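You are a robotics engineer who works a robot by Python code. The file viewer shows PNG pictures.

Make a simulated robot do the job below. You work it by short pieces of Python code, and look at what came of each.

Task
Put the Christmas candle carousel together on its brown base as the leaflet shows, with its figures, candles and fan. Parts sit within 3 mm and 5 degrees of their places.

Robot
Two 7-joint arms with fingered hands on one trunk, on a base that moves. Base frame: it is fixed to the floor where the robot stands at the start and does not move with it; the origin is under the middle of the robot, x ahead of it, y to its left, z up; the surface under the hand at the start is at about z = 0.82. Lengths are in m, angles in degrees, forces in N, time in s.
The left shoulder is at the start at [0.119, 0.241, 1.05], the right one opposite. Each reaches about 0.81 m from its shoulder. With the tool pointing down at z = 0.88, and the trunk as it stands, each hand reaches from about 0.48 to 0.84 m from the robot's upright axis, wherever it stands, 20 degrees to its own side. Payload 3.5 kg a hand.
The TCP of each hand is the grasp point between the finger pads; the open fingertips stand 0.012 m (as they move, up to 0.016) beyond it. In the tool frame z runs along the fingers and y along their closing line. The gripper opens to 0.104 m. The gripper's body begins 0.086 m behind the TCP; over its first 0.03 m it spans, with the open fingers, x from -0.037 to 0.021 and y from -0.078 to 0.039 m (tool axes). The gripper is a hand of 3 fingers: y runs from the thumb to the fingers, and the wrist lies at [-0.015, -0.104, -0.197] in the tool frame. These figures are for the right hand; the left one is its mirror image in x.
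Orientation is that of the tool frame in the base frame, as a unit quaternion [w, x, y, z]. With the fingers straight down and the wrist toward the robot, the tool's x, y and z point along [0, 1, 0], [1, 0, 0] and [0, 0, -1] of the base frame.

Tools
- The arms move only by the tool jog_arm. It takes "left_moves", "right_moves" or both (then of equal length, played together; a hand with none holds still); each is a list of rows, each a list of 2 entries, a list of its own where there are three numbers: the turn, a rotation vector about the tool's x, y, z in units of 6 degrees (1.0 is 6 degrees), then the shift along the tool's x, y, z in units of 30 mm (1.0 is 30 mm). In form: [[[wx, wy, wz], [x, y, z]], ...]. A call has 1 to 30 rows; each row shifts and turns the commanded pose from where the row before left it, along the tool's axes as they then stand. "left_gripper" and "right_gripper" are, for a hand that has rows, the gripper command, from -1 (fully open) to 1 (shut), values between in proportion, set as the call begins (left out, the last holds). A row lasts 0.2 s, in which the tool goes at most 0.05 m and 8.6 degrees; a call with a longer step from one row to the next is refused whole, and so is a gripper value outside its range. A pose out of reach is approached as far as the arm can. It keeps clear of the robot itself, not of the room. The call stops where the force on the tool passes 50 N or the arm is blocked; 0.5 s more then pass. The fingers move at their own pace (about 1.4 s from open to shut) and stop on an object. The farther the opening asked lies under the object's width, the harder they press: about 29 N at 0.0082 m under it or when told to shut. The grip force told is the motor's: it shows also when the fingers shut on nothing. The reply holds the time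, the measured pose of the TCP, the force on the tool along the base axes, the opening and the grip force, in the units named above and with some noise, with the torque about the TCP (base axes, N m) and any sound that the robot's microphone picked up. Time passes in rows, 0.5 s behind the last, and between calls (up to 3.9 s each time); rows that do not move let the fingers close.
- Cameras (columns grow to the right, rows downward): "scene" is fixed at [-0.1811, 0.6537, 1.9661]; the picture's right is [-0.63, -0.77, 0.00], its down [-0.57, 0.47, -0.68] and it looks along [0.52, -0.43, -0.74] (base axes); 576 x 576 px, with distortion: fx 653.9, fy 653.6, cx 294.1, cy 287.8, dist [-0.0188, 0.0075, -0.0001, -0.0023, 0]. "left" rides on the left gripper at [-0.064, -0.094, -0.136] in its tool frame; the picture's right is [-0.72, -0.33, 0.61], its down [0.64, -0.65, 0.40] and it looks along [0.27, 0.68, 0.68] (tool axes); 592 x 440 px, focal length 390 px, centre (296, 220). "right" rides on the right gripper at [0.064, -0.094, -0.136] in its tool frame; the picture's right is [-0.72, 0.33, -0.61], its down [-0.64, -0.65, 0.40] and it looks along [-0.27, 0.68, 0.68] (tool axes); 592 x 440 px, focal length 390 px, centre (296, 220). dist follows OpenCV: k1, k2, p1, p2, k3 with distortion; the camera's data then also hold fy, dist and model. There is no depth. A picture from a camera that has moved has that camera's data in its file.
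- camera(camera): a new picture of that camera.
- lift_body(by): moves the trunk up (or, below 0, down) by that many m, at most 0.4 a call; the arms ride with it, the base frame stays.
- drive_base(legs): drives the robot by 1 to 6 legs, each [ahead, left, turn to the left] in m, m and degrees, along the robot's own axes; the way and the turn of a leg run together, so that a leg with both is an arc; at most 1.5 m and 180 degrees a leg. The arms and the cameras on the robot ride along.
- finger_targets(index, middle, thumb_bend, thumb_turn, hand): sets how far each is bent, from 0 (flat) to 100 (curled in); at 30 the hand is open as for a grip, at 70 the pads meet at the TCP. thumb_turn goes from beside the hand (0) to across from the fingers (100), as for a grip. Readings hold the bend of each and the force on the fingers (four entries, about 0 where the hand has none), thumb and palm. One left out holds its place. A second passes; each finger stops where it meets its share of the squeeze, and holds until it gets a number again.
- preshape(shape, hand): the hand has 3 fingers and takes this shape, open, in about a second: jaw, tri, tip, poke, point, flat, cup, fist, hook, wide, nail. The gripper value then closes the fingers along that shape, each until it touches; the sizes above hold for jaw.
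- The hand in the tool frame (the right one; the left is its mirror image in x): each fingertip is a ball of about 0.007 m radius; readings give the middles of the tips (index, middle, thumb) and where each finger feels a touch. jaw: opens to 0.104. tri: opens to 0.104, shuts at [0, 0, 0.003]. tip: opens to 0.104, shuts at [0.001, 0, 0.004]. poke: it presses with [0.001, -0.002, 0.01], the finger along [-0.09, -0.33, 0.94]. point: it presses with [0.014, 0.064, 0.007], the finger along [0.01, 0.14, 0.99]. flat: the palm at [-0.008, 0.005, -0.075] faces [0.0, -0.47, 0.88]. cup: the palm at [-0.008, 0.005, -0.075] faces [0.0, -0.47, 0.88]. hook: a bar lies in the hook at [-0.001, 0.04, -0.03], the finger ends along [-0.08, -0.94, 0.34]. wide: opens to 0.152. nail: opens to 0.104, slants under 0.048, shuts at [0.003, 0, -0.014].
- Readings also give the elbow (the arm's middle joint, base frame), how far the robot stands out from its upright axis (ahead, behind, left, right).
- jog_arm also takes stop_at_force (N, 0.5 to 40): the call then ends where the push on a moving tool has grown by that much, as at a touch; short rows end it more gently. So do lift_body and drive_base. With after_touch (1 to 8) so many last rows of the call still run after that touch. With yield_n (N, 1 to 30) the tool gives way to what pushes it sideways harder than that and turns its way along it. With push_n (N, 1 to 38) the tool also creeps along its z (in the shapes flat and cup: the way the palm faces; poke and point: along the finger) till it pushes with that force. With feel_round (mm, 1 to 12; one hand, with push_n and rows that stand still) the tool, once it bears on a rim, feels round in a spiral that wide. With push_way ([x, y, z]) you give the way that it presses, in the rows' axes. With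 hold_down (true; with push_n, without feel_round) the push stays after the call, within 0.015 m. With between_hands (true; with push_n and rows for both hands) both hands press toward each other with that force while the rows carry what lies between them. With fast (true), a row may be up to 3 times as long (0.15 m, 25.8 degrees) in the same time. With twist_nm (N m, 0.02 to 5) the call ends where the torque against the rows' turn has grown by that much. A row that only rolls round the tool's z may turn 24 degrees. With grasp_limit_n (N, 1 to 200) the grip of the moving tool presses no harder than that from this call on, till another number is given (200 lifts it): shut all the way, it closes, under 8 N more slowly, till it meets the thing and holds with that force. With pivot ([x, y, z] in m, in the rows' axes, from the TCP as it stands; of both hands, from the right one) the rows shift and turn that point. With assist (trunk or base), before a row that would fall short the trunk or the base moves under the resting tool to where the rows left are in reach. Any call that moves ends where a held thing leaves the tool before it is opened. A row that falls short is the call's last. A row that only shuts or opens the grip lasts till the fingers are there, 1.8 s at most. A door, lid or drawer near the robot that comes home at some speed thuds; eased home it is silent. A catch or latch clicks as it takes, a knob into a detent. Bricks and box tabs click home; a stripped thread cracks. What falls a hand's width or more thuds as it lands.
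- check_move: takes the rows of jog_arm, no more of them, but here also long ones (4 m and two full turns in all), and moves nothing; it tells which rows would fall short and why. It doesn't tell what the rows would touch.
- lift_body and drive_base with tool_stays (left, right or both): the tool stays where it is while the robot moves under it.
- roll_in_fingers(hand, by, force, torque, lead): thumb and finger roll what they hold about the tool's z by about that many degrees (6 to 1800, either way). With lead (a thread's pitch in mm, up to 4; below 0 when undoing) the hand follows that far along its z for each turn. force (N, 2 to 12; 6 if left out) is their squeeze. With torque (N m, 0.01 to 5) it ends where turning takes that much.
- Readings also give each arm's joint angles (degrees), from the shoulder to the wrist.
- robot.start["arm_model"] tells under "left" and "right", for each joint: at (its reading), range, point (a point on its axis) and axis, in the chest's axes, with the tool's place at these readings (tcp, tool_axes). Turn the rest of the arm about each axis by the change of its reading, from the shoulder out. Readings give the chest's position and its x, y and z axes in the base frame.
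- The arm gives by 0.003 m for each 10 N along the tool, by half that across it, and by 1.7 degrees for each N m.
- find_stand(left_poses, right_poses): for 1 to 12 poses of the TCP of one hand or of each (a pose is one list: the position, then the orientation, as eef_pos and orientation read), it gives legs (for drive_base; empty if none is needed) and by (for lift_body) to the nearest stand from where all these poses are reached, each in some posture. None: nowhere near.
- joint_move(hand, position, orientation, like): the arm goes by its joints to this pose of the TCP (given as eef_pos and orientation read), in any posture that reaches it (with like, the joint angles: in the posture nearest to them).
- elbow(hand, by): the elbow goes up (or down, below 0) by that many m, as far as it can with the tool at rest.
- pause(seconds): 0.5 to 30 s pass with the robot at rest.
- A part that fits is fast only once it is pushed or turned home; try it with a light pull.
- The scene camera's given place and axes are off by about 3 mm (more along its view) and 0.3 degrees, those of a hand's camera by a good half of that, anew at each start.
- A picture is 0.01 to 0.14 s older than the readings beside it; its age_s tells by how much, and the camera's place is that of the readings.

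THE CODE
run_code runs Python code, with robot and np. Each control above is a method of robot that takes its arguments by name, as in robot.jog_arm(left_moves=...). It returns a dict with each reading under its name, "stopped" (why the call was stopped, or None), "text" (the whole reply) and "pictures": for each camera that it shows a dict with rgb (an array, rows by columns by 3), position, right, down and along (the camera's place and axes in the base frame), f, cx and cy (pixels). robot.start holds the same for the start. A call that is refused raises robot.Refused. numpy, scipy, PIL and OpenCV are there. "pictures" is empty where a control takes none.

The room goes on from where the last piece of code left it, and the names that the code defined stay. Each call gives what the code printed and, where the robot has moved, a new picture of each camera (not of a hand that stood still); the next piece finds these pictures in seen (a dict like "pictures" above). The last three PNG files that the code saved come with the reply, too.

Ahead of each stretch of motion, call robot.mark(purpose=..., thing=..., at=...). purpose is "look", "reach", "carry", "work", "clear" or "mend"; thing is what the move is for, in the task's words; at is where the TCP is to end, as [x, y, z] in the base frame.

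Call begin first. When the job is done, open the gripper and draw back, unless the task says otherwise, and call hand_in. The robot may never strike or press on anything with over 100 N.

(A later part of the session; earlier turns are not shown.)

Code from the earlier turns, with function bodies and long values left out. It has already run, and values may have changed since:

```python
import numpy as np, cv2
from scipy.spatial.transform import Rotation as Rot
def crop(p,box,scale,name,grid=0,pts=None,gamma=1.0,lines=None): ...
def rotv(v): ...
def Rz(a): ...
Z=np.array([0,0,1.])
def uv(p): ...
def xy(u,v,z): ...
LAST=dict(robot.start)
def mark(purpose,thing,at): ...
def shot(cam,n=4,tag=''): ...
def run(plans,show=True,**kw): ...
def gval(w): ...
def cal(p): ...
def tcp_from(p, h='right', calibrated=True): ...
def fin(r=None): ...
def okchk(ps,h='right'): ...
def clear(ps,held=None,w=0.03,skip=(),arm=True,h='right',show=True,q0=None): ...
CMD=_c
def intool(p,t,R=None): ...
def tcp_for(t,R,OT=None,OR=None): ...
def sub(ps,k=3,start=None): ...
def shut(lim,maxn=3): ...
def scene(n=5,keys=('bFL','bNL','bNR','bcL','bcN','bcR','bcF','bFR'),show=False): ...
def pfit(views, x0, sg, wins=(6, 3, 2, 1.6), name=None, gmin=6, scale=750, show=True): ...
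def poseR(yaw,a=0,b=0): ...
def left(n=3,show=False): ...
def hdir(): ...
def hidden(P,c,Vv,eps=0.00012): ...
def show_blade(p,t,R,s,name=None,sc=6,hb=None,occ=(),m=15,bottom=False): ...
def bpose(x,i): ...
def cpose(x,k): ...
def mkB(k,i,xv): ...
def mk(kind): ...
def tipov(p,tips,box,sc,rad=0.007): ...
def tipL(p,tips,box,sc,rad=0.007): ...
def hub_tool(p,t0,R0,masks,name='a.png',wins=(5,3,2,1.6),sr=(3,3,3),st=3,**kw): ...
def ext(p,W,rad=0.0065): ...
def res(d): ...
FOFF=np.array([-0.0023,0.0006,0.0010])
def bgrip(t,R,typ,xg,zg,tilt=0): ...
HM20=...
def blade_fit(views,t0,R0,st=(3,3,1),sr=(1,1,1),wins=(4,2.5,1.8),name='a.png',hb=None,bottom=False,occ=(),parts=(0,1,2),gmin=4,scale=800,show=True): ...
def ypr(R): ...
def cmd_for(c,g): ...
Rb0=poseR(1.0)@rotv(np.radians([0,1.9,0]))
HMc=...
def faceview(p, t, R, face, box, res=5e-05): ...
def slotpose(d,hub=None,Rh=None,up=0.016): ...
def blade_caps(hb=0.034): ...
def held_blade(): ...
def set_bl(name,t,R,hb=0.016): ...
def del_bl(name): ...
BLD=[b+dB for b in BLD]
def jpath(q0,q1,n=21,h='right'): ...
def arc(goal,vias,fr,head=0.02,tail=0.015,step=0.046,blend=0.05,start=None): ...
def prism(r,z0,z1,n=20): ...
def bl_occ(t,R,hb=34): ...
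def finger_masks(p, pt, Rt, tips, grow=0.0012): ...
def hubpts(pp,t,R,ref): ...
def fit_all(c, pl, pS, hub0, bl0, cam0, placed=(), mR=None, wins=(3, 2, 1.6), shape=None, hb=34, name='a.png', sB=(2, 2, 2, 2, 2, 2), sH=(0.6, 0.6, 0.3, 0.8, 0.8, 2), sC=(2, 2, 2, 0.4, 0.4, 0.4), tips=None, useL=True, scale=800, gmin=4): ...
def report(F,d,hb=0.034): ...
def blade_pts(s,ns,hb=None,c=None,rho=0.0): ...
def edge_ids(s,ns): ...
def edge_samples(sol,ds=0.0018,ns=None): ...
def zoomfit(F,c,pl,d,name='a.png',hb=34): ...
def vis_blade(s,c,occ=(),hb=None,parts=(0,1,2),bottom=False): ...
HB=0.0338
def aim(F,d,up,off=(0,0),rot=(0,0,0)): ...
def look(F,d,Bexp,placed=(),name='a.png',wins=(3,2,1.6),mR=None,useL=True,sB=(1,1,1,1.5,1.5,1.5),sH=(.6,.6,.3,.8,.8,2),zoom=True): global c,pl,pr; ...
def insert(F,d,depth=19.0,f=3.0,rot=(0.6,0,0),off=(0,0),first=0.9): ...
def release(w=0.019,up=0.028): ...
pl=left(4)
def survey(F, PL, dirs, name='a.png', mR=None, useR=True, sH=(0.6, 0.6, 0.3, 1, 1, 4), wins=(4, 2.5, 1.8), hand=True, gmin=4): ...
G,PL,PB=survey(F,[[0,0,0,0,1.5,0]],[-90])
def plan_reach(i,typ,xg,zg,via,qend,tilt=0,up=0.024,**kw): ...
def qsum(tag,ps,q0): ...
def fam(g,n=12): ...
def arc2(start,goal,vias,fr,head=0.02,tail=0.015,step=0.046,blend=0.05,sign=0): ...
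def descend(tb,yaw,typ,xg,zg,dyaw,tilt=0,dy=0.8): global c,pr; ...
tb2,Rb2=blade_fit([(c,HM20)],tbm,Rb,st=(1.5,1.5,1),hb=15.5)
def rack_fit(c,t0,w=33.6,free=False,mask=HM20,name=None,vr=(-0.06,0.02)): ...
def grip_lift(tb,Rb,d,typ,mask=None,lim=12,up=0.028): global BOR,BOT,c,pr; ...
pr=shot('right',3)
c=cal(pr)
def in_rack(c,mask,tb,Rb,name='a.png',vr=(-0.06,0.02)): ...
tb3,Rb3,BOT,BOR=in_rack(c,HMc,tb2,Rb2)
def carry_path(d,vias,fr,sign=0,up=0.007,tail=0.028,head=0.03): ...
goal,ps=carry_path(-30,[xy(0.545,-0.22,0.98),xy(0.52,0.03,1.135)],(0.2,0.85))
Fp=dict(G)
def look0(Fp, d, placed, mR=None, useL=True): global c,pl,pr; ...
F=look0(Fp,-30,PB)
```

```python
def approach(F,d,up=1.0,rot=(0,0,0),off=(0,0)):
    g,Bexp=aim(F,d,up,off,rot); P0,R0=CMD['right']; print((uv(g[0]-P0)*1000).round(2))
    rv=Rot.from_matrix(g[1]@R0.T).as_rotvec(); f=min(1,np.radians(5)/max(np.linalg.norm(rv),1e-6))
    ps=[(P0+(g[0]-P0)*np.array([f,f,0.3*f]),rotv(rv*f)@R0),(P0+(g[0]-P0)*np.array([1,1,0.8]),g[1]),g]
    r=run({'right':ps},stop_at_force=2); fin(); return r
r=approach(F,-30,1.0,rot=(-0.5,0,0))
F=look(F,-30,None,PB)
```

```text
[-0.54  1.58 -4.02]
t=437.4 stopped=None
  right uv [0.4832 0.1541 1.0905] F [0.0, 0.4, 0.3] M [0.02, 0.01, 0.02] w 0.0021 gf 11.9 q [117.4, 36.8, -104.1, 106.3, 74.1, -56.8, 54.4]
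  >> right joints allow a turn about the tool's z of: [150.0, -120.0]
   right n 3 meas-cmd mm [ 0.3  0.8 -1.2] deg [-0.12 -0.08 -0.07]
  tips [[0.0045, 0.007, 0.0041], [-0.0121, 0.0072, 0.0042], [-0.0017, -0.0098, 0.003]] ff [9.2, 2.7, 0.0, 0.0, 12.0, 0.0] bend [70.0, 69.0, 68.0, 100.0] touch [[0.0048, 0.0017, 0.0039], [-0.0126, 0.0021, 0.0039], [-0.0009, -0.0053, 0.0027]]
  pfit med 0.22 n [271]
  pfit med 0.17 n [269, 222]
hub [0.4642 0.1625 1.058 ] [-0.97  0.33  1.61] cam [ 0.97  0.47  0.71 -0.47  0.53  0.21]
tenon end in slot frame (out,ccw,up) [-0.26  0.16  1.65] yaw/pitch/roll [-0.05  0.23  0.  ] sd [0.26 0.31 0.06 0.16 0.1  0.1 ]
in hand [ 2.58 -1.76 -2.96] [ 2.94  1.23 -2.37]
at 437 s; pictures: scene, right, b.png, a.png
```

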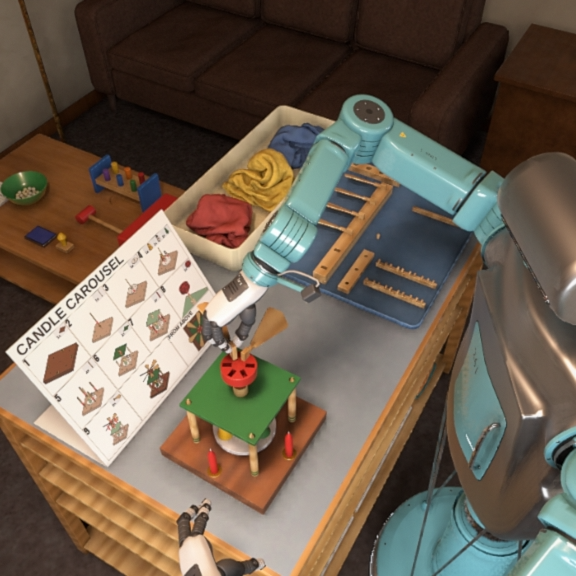

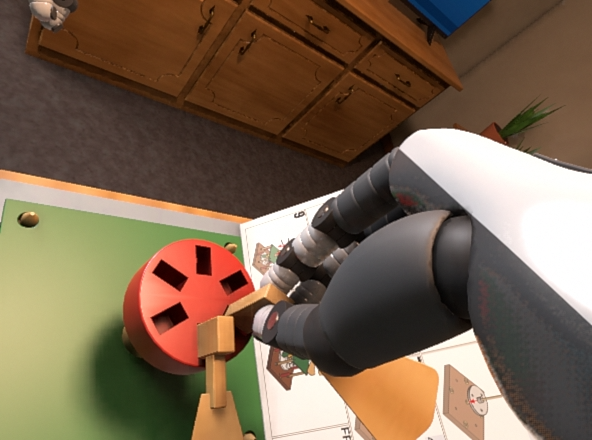

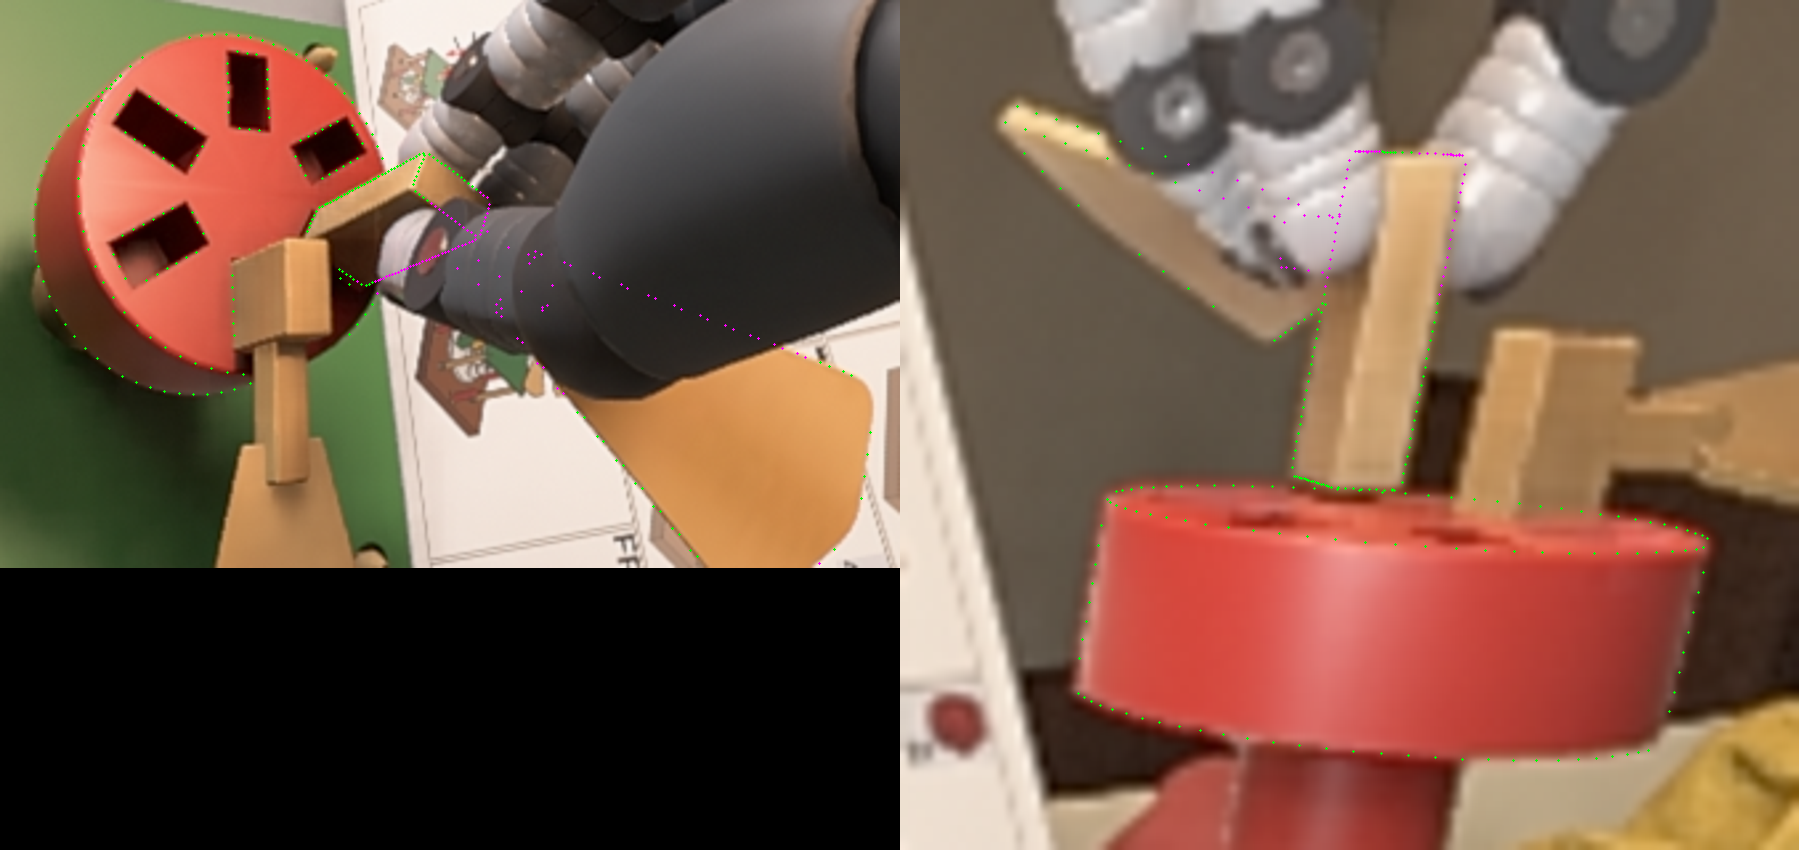

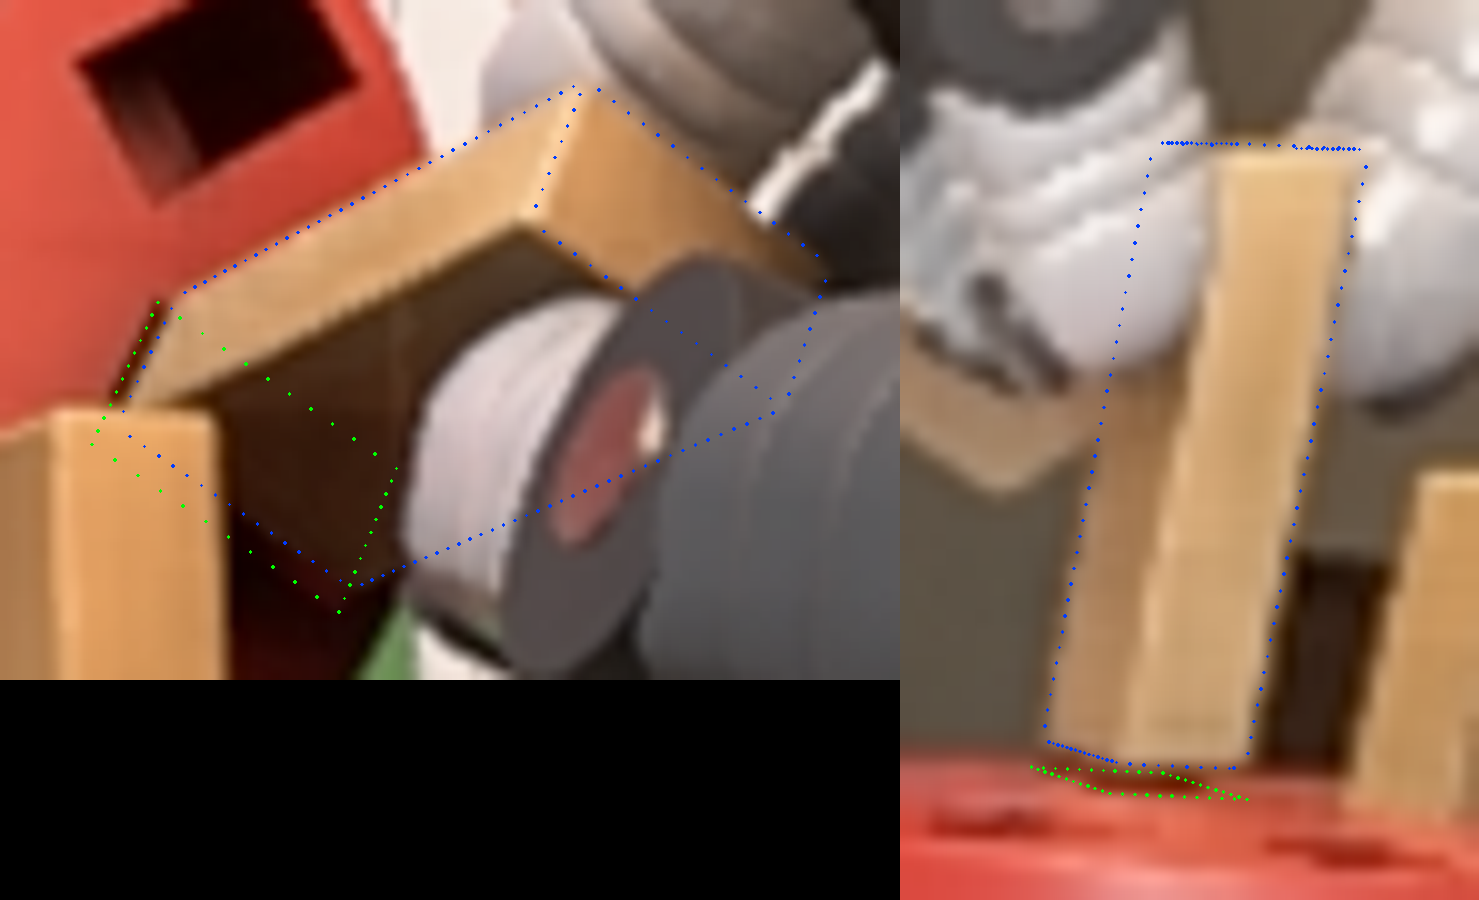

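```python
r=insert(F,-30,depth=18,rot=(-0.2,0,0),first=1.1)
F0=F; F=look(F0,-30,None,PB,zoom=False,sH=(.6,.6,.3,1,1,4))
```

```text
t=440.1 stopped=stopped in row 9 (right hand): the force on the tool changed by as much as was asked; the commanded pose now lies on the row's line, as far along as the tool got
  right uv [0.482  0.1536 1.0721] F [0.7, -0.4, 0.8] M [0.0, -0.02, -0.03] w 0.0018 gf 12.0 q [115.4, 36.8, -104.8, 106.9, 71.3, -55.8, 55.9]
  >> right joints allow a turn about the tool's z of: [150.0, -130.0] | stopped in row 9 (right hand): the force on the tool changed by as much as was asked; the commanded pose now lies on the row's line, as far along as the tool got
   right n 9 meas-cmd mm [-0.5  0.3  0.8] deg [0.03 0.18 0.2 ]
   (resync)
  tips [[0.0045, 0.007, 0.0041], [-0.0128, 0.0082, 0.0039], [-0.0017, -0.0098, 0.003]] ff [9.4, 2.4, 0.0, 0.0, 11.7, 0.0] bend [70.0, 69.0, 68.0, 100.0] touch [[0.0058, 0.0026, 0.004], [-0.0115, 0.0017, 0.0045], [-0.0007, -0.0046, 0.0026]]
sank 16.3
  pfit med 0.20 n [229]
  pfit med 0.21 n [233, 154]
hub [0.4641 0.1624 1.0579] [-1.17  0.83  1.72] cam [ 1.9   0.57 -0.62 -0.36  0.47  0.21]
tenon end in slot frame (out,ccw,up) [ -0.06   0.24 -15.53] yaw/pitch/roll [-0.04  0.1   0.57] sd [0.28 0.33 0.1  0.23 0.14 0.13]
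in hand [ 2.58 -1.79 -3.26] [ 2.84  1.63 -1.9 ]
at 440 s; pictures: scene, right, b.png
```

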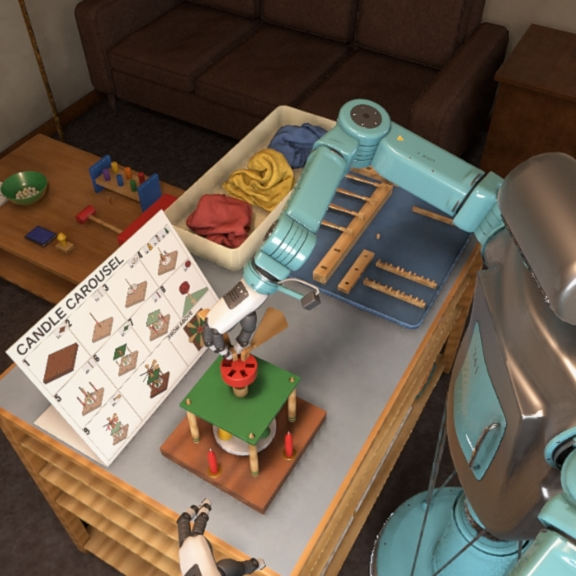

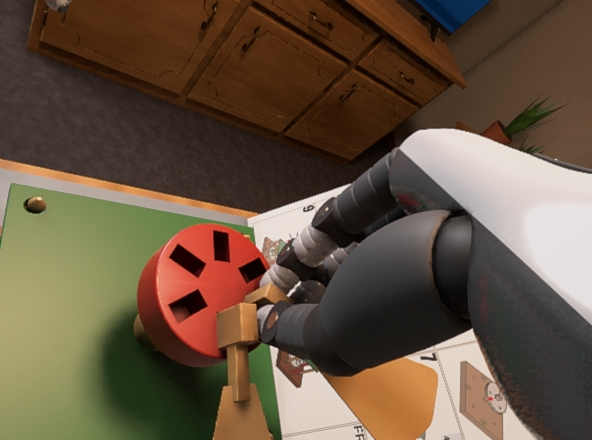

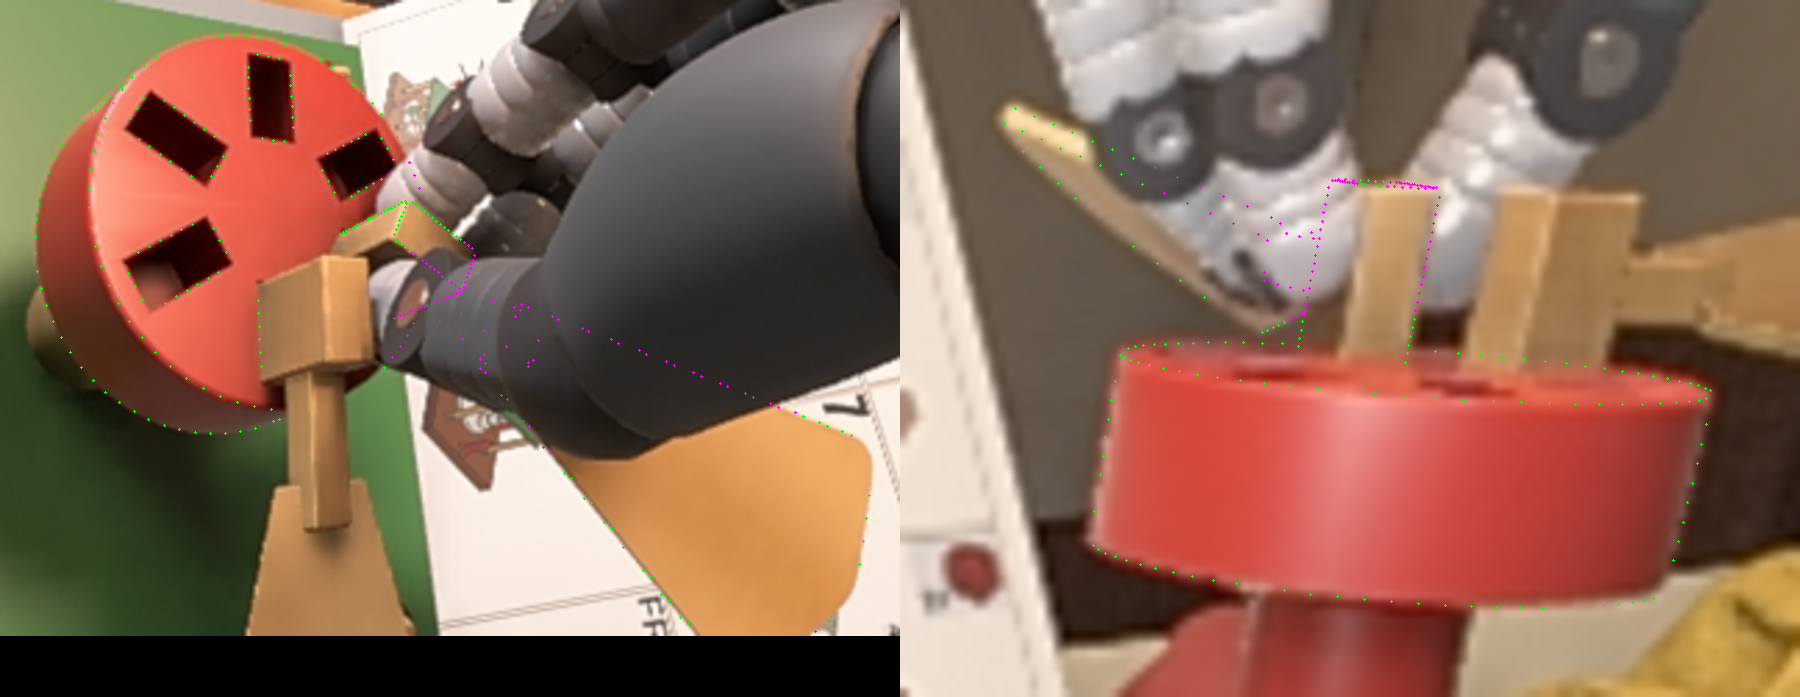

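```python
r=release(0.012)
pr=shot('right',4); c=cal(pr); pl=left(4); pS=scene(5)
dirs=[-90,-30]
G,PL,PB=survey(F,[PL[0],[-0.3,0,0.2,0,2.5,0]],dirs,mR=HM20+HMc)
```

```text
t=442.4 stopped=None
  right uv [0.4824 0.1535 1.1002] F [-0.7, 0.3, -0.1] M [0.0, 0.0, 0.01] w 0.0116 gf 0.0 q [117.6, 36.7, -102.6, 105.8, 75.4, -58.2, 53.2]
  >> right joints allow a turn about the tool's z of: [150.0, -120.0]
   right n 5 meas-cmd mm [-0.1  0.  -0.6] deg [-0.02  0.16  0.23]
  tips [[0.006, 0.0122, 0.0041], [-0.0109, 0.0132, 0.0038], [0.0001, -0.0143, 0.0033]] ff [0.1, 0.0, 0.0, 0.0, 0.0, 0.0] bend [66.0, 66.0, 65.0, 100.0] touch None
  pfit med 0.18 n [345, 365, 228]
hub [0.4646 0.1623 1.058 ] [-1.76  0.85  1.48] cam [ 0.69  1.   -1.08 -0.17  0.25 -0.02]
 blade -90 out,ccw,up [-0.44  0.09  0.29] yaw,pitch,roll [0.11 2.88 1.29]
 blade -30 out,ccw,up [-0.25 -0.03  0.2 ] yaw,pitch,roll [-0.04  2.39 -0.14]
at 442 s; pictures: scene, right, a.png
```

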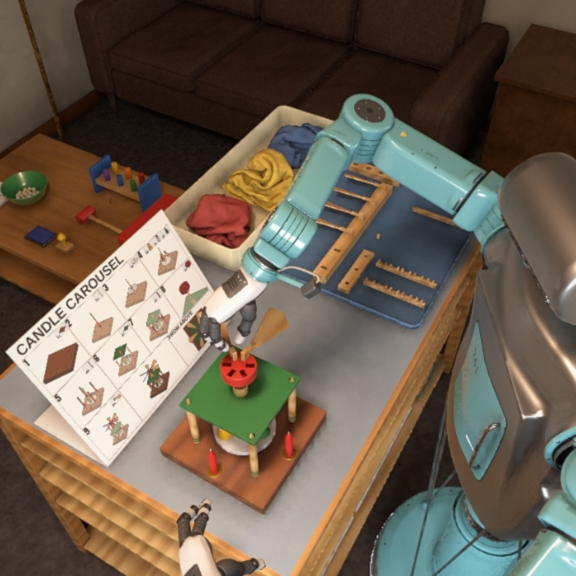

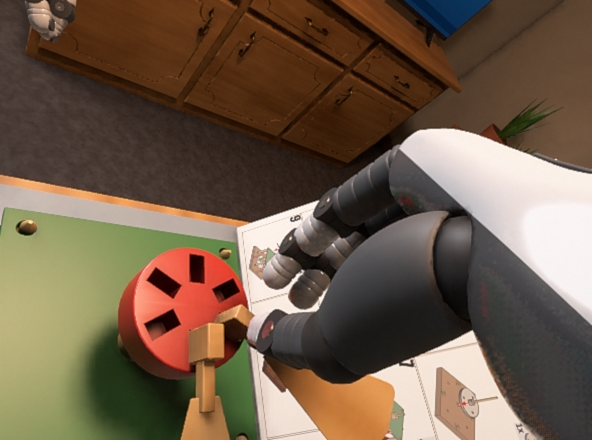

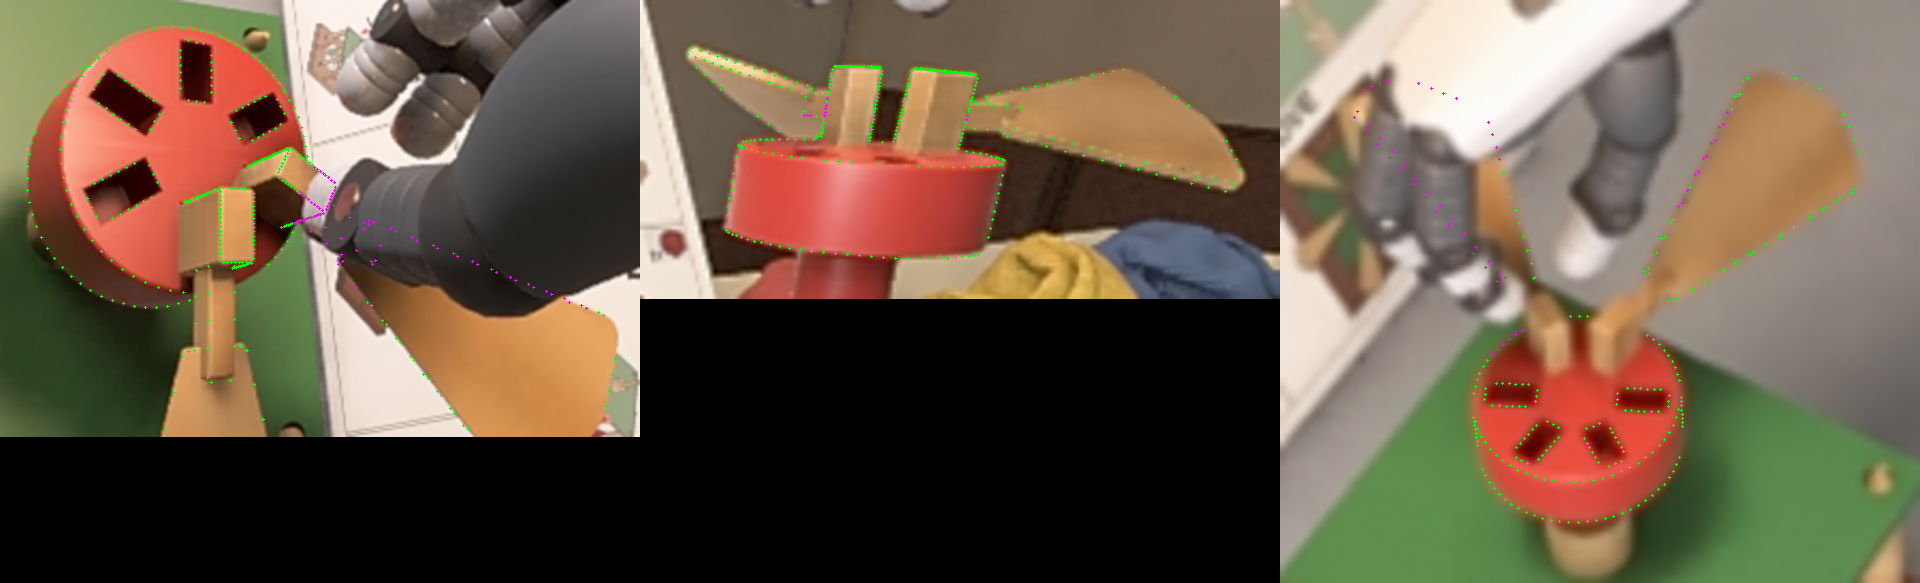

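```python
HUBP,HUBR=G['H']
for i,B in enumerate(PB): set_bl('f%d'%i,*B,hb=0.018)
BLD[1]=xy(0.5483,-0.3612,0.8688); step_=poseR(1.1)@np.array([0,-0.068,0])
for i in range(2,6): BLD[i]=BLD[1]+step_*(i-1); set_bl('bl%d'%i,BLD[i],Rb0,hb=0.018)
gB=bgrip(BLD[2],poseR(3.0)@rotv(np.radians([0,1.9,0])),'P',4,-7); hv=(gB[0]+Z*0.022,gB[1])
ps=arc2(CMD['right'],hv,[xy(0.515,0.02,1.115),xy(0.548,-0.29,0.955)],(0.2,0.85),head=0.012,tail=0.022,blend=0.04)
qsum('',ps,np.array(LAST['right_joint angles'],float)); print(okchk(ps)); clear(sub(ps)[3:-4],None,0.02,arm=False); clear(ps,None,0.02)
```

```text
n 17 J2max 100.0 dq 13.0 margin 16.0 J3 minJ6 55.0 err 0.0032 self 0.129 [ 106.   93. -131.   58.  145.  -76. -112.]
True
clear: hand-f0 20@0, hand-bl2 24@43, hand-f1 25@0, hand-f1k 27@0, hand-bl2k 27@43, hand-f0k 29@0
clear: hand-bl2 7@16, hand-bl2k 12@16, hand-bl2s 18@16, hand-f1 22@0, hand-brack 22@16, hand-f0 22@1
at 442 s; pictures: scene
```

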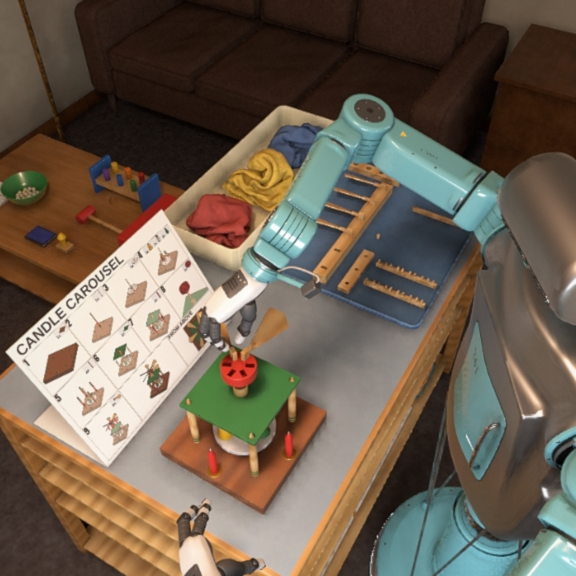

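```python
mark('reach','blade',gB[0])
r=run({'right':ps},right_gripper=gval(0.019)); fin()
pr=shot('right',3); c=cal(pr)
tb,Rb=blade_fit([(c,HM20)],BLD[2],Rb0,st=(2,2,1.2),wins=(5,3,2),hb=17,name=None)
tb,Rb,o_,R_=in_rack(c,HM20,tb,Rb)
```

```text
t=446.3 stopped=None
  right uv [ 0.5508 -0.4289  0.8873] F [0.3, 0.0, 0.6] M [0.0, 0.02, 0.02] w 0.0179 gf 0.1 q [99.8, 93.5, -124.1, 58.7, 144.7, -75.9, -111.9]
  >> right joints allow a turn about the tool's z of: [70.0, -80.0]
   right n 17 meas-cmd mm [-0.6  0.4  0.3] deg [ 0.07  0.06 -0.  ]
  tips [[0.0054, 0.0159, 0.0037], [-0.0115, 0.0165, 0.005], [-0.0009, -0.0165, 0.0034]] ff [0.0, 0.1, 0.1, 0.1, 0.0, 0.0] bend [63.0, 63.0, 63.0, 100.0] touch None
  pfit med 0.16 n [76]
blade [ 0.5489 -0.429   0.8678] yaw/pitch/roll [1.58 1.97 0.56] sd [0.19 0.42 0.67 0.57 0.22 0.18]
  pfit med 0.06 n [63]
rack [ 0.5487 -0.429   0.8494] yaw 1.11 w 33.6 sd [0.08 0.26 0.06 0.01] height under tcp 38.72
  pfit med 0.12 n [76]
blade [ 0.549  -0.4289  0.8676] yaw/pitch/roll [1.49 1.95 0.96] sd [0.08 0.15 0.24 0.55 0.12 0.09]
in hand [ 2.95  0.49 19.5 ] [-1.48 -0.04  0.94]
at 446 s; pictures: scene, right, a.png
```

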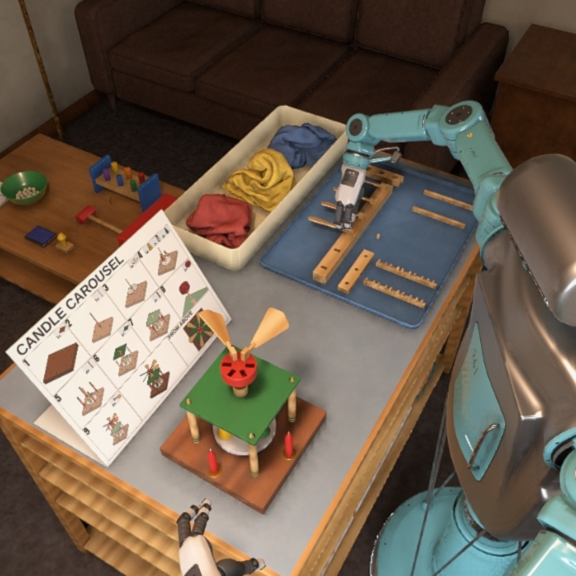

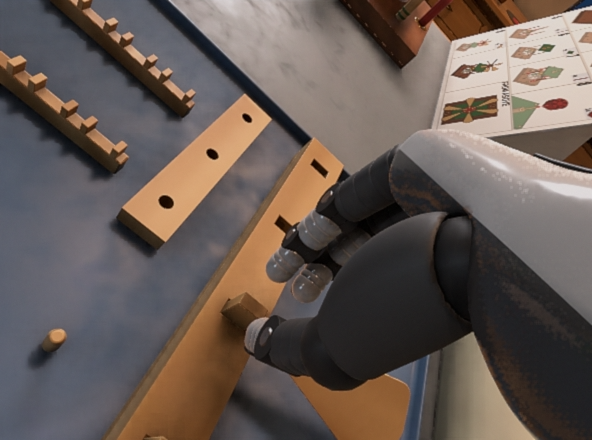

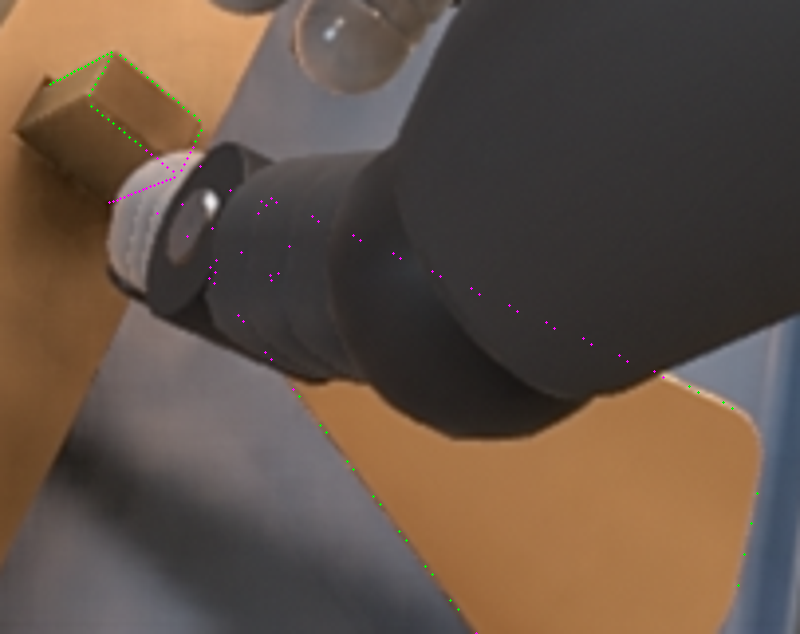

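```python
descend(tb,1.3,'P',4.0,-7.5,1.5)
tb2,Rb2,o_,R_=in_rack(c,HM20,tb,Rb,name=None); e=(o_-FOFF)*1000
if abs(e[0]-4)<1.5 and abs(e[1]+0.8)<1.5 and -6<e[2]<-2.8:
    shut(12); pr=shot('right',3); c=cal(pr); tb3,Rb3,BOT,BOR=in_rack(c,HMc,tb2,Rb2)
crop(pr,(200,220,360,360),6.5,'b.png',gamma=0.7)
```

```text
[  0.2   1.2 -24. ]
t=447.9 stopped=None
  right uv [ 0.5516 -0.4283  0.8644] F [-0.4, -0.4, -0.1] M [0.02, 0.0, -0.01] w 0.0179 gf 0.0 q [95.7, 90.0, -128.4, 55.9, 152.5, -72.8, -117.1]
  >> right joints allow a turn about the tool's z of: [70.0, -70.0]
   right n 6 meas-cmd mm [0.1 0.4 1.1] deg [0.06 0.09 0.12]
  tips [[0.0054, 0.0159, 0.0037], [-0.0115, 0.0165, 0.005], [-0.0009, -0.0165, 0.0034]] ff [0.0, 0.0, 0.0, 0.0, 0.0, 0.1] bend [63.0, 63.0, 63.0, 100.0] touch None
  pfit med 0.06 n [60]
rack [ 0.5497 -0.4289  0.8487] yaw 1.1 w 33.6 sd [0.07 0.23 0.06 0.01] height under tcp 14.65
  pfit med 0.25 n [83]
blade [ 0.5501 -0.4296  0.867 ] yaw/pitch/roll [ 1.19  2.01 -0.45] sd [0.09 0.17 0.23 0.48 0.1  0.1 ]
in hand [ 4.74  0.   -4.55] [-1.67  0.13 -0.22]
t=449.2 stopped=None
  right uv [ 0.5516 -0.4281  0.8645] F [-0.6, 0.6, -0.2] M [-0.01, 0.01, 0.01] w 0.0026 gf 12.0 q [95.7, 90.0, -128.4, 55.9, 152.4, -72.8, -117.1]
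  >> right joints allow a turn about the tool's z of: [70.0, -70.0]
   right n 2 meas-cmd mm [0.  0.2 0.8] deg [-0.01  0.08  0.12]
  tips [[0.0062, 0.0074, 0.0042], [-0.0104, 0.0073, 0.004], [0.0003, -0.01, 0.0032]] ff [5.2, 1.9, 0.0, 0.0, 6.2, 0.0] bend [68.0, 70.0, 68.0, 100.0] touch [[0.0059, 0.0034, 0.0039], [-0.0107, 0.0019, 0.004], [-0.0001, -0.0054, 0.0035]]
  pfit med 0.08 n [59]
rack [ 0.5497 -0.4296  0.8487] yaw 1.08 w 33.6 sd [0.07 0.22 0.06 0.01] height under tcp 14.86
  pfit med 0.22 n [48]
blade [ 0.5501 -0.43    0.867 ] yaw/pitch/roll [ 1.11  1.93 -0.29] sd [0.11 0.18 0.24 0.62 0.11 0.11]
in hand [ 4.68 -0.7  -4.37] [-1.76  0.05 -0.07]
at 449 s; pictures: scene, right, a.png, b.png
```

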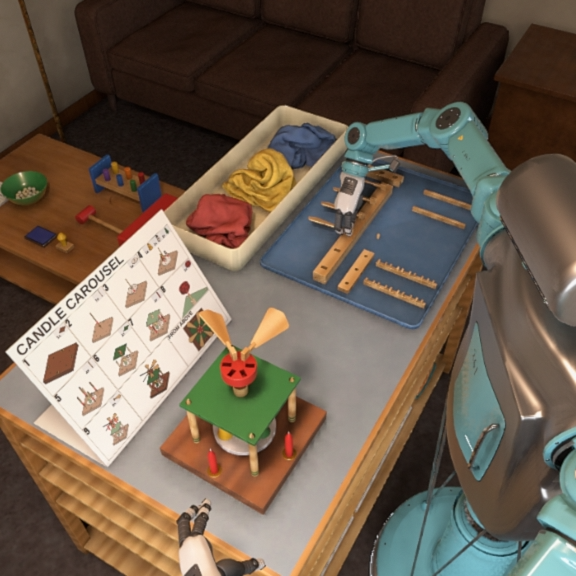

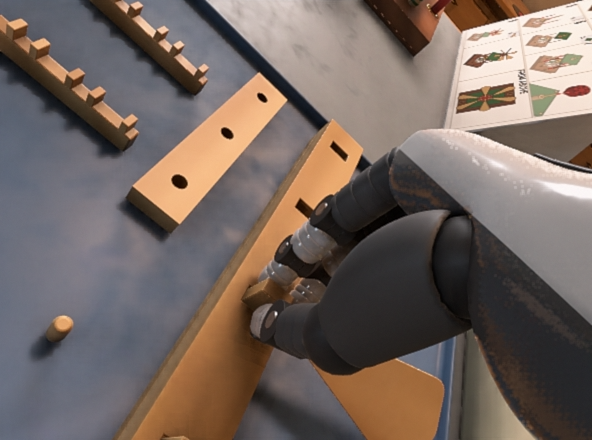

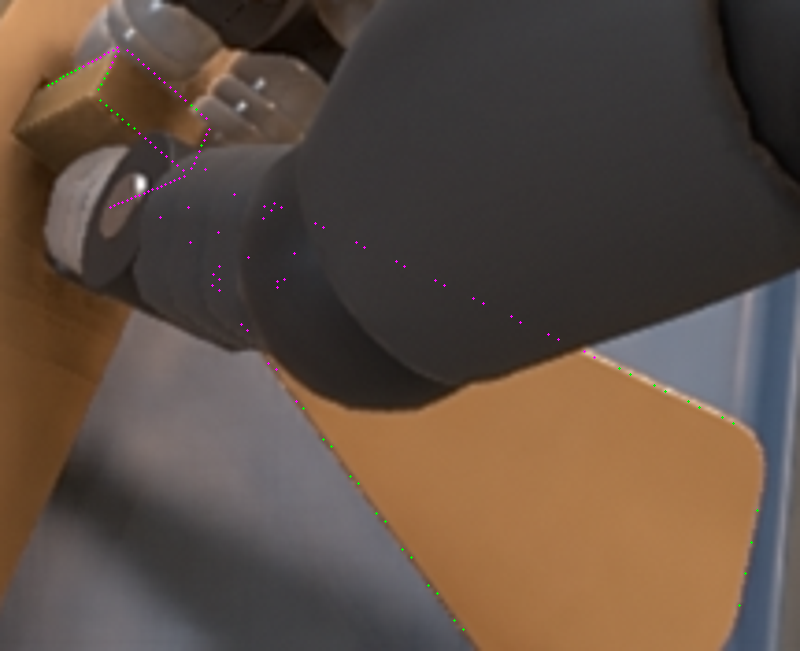

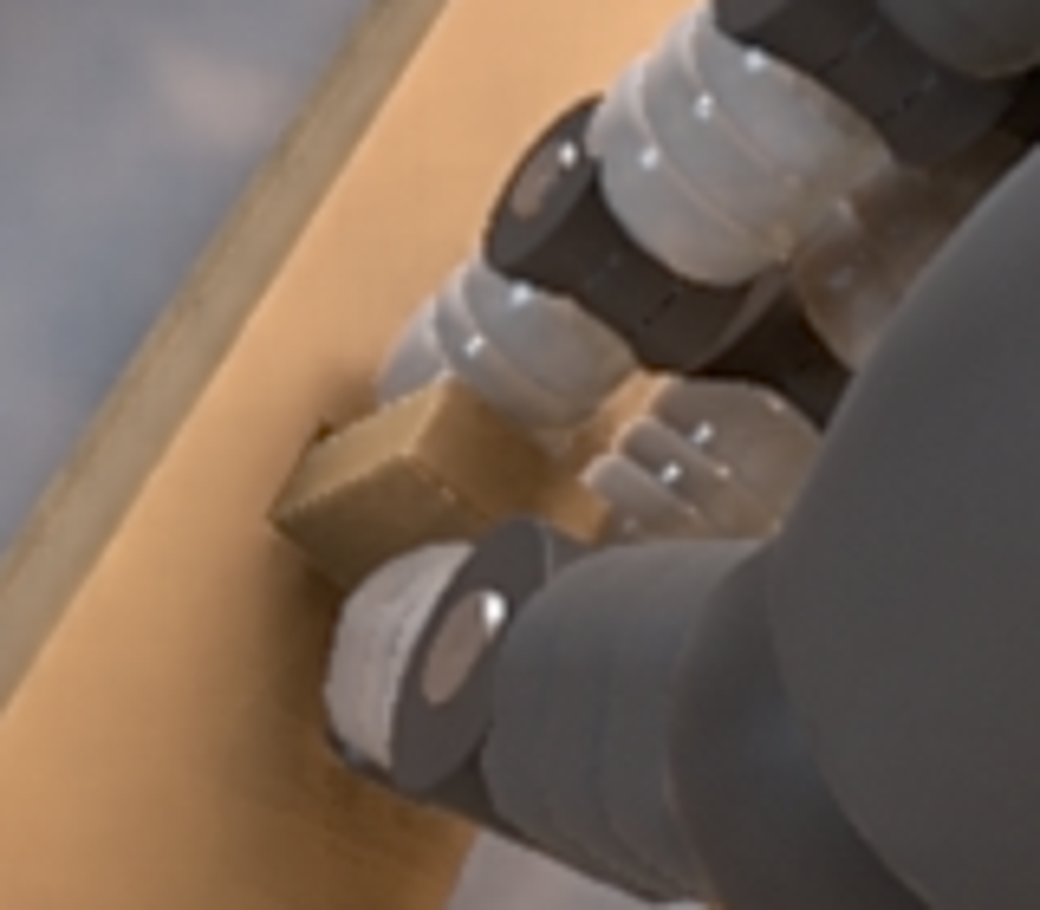

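```python
del_bl('bl2')
goal,ps=carry_path(30,[xy(0.545,-0.28,0.985),xy(0.505,0.0,1.14)],(0.2,0.8),tail=0.034)
qsum('',ps,np.array(LAST['right_joint angles'],float)); print(okchk(ps)); clear(sub(ps)[12:-5],held_blade(),0.006,arm=False); clear(ps[3:],held_blade(),0.006)
for p,R in ps[-8:]: print(uv(p).round(3),ypr(R@BOR).round(0))
```

```text
n 21 J2max 99.0 dq 9.0 margin 12.0 J5 minJ6 66.0 err 0.0055 self 0.115 [108.  28. -96.  71. 128. -66. -50.]
True
clear: held-f1k 15@45, held-f0k 20@45, held-f0 21@42, held-brack 24@0, held-f1s 25@45, held-f1 26@45
clear: held-hubb 6@17, held-f1k 7@17, hand-f1k 10@17, held-hub 11@17, held-spindle 16@17, hand-f1 17@17
[ 0.513 -0.055  1.109] [20.  1.  1.]
[ 0.507 -0.017  1.13 ] [22.  1.  1.]
[0.502 0.025 1.138] [24.  0.  1.]
[0.497 0.068 1.136] [25.  0.  2.]
[0.492 0.111 1.133] [26.  0.  2.]
[0.487 0.154 1.129] [28.  0.  2.]
[0.485 0.172 1.11 ] [28. -0.  2.]
[0.485 0.172 1.095] [28. -0.  2.]
at 449 s; pictures: scene
```

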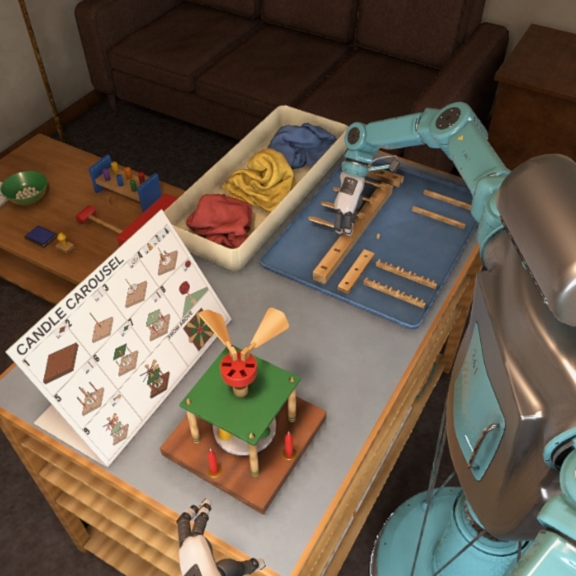

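```python
def carry_path(d,vias,fr,sign=0,up=0.007,tail=0.030,head=0.03,step=0.046):
    ts,Rs=slotpose(d,up=HB+up); goal=tcp_for(ts,Rs,BOT,BOR); p0,R0=CMD['right']
    pre=[(p0+Z*h,R0) for h in (0.003,0.010,0.021)]; top=(goal[0]+Z*tail,goal[1])
    ps=arc2(pre[-1],top,vias,fr,head=head-0.021+0.012,tail=0.004,blend=0.04,sign=sign,step=step)
    return goal,pre+ps+[(goal[0]+Z*tail*f,goal[1]) for f in (0.6,0.2,0)]
goal,ps=carry_path(30,[xy(0.545,-0.28,0.985),xy(0.505,0.0,1.138)],(0.2,0.8))
for p,R in ps[-7:]: print(uv(p).round(3),ypr(R@BOR).round(0))
if okchk(ps) and clear(sub(ps)[12:-12],held_blade(),0.006,arm=False)>0.012:
    mark('carry','blade',goal[0]-Z*0.0226)
    r=run({'right':ps}); fin()
    Fp=dict(G); Fp['ot'],Fp['oR']=BOT,BOR
    F=look0(Fp,30,PB)
```

```text
[0.495 0.086 1.134] [26.  0.  2.]
[0.49  0.13  1.132] [27.  0.  2.]
[0.486 0.16  1.13 ] [28.  0.  2.]
[0.485 0.172 1.125] [28. -0.  2.]
[0.485 0.172 1.113] [28. -0.  2.]
[0.485 0.172 1.101] [28. -0.  2.]
[0.485 0.172 1.095] [28. -0.  2.]
clear: held-f0 21@40, held-f1k 22@44, held-brack 25@0, held-f0k 26@43, held-f1 29@43, held-f1s 30@43
t=454.3 stopped=None
  right uv [0.4864 0.173  1.0933] F [0.1, 0.5, -0.2] M [0.0, 0.0, 0.0] w 0.0006 gf 12.0 q [105.4, 28.2, -91.5, 70.6, 124.7, -67.9, -49.1]
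  >> right joints allow a turn about the tool's z of: [200.0, -40.0]
   right n 23 meas-cmd mm [ 1.4 -0.1 -1.8] deg [-0.03  0.02 -0.12]
  tips [[0.0063, 0.007, 0.0033], [-0.0115, 0.0067, 0.0039], [0.0003, -0.01, 0.0032]] ff [7.6, 3.8, 0.1, 0.1, 11.3, 0.0] bend [69.0, 70.0, 68.0, 100.0] touch [[0.0058, 0.0029, 0.0044], [-0.0109, 0.0015, 0.0037], [0.0, -0.005, 0.0027]]
  pfit med 0.16 n [128]
  pfit med 0.23 n [92]
blade [0.486  0.1711 1.0971] yaw/pitch/roll [30.39  0.15  0.01] sd [0.05 0.23 0.29 0.15 0.15 0.09]
  pfit med 0.21 n [230]
  pfit med 0.22 n [225, 232]
hub [0.4647 0.1622 1.0579] [-1.58  1.    1.47] cam [ 0.85  3.94  0.   -0.41 -0.29 -0.22]
tenon end in slot frame (out,ccw,up) [ 0.11 -5.63  5.98] yaw/pitch/roll [ 2.32  0.26 -1.34] sd [0.27 0.31 0.08 0.16 0.13 0.34]
in hand [ 4.24 -2.17 -4.43] [ 0.49  0.43 -1.82]
at 454 s; pictures: scene, right, b.png, a.png
```

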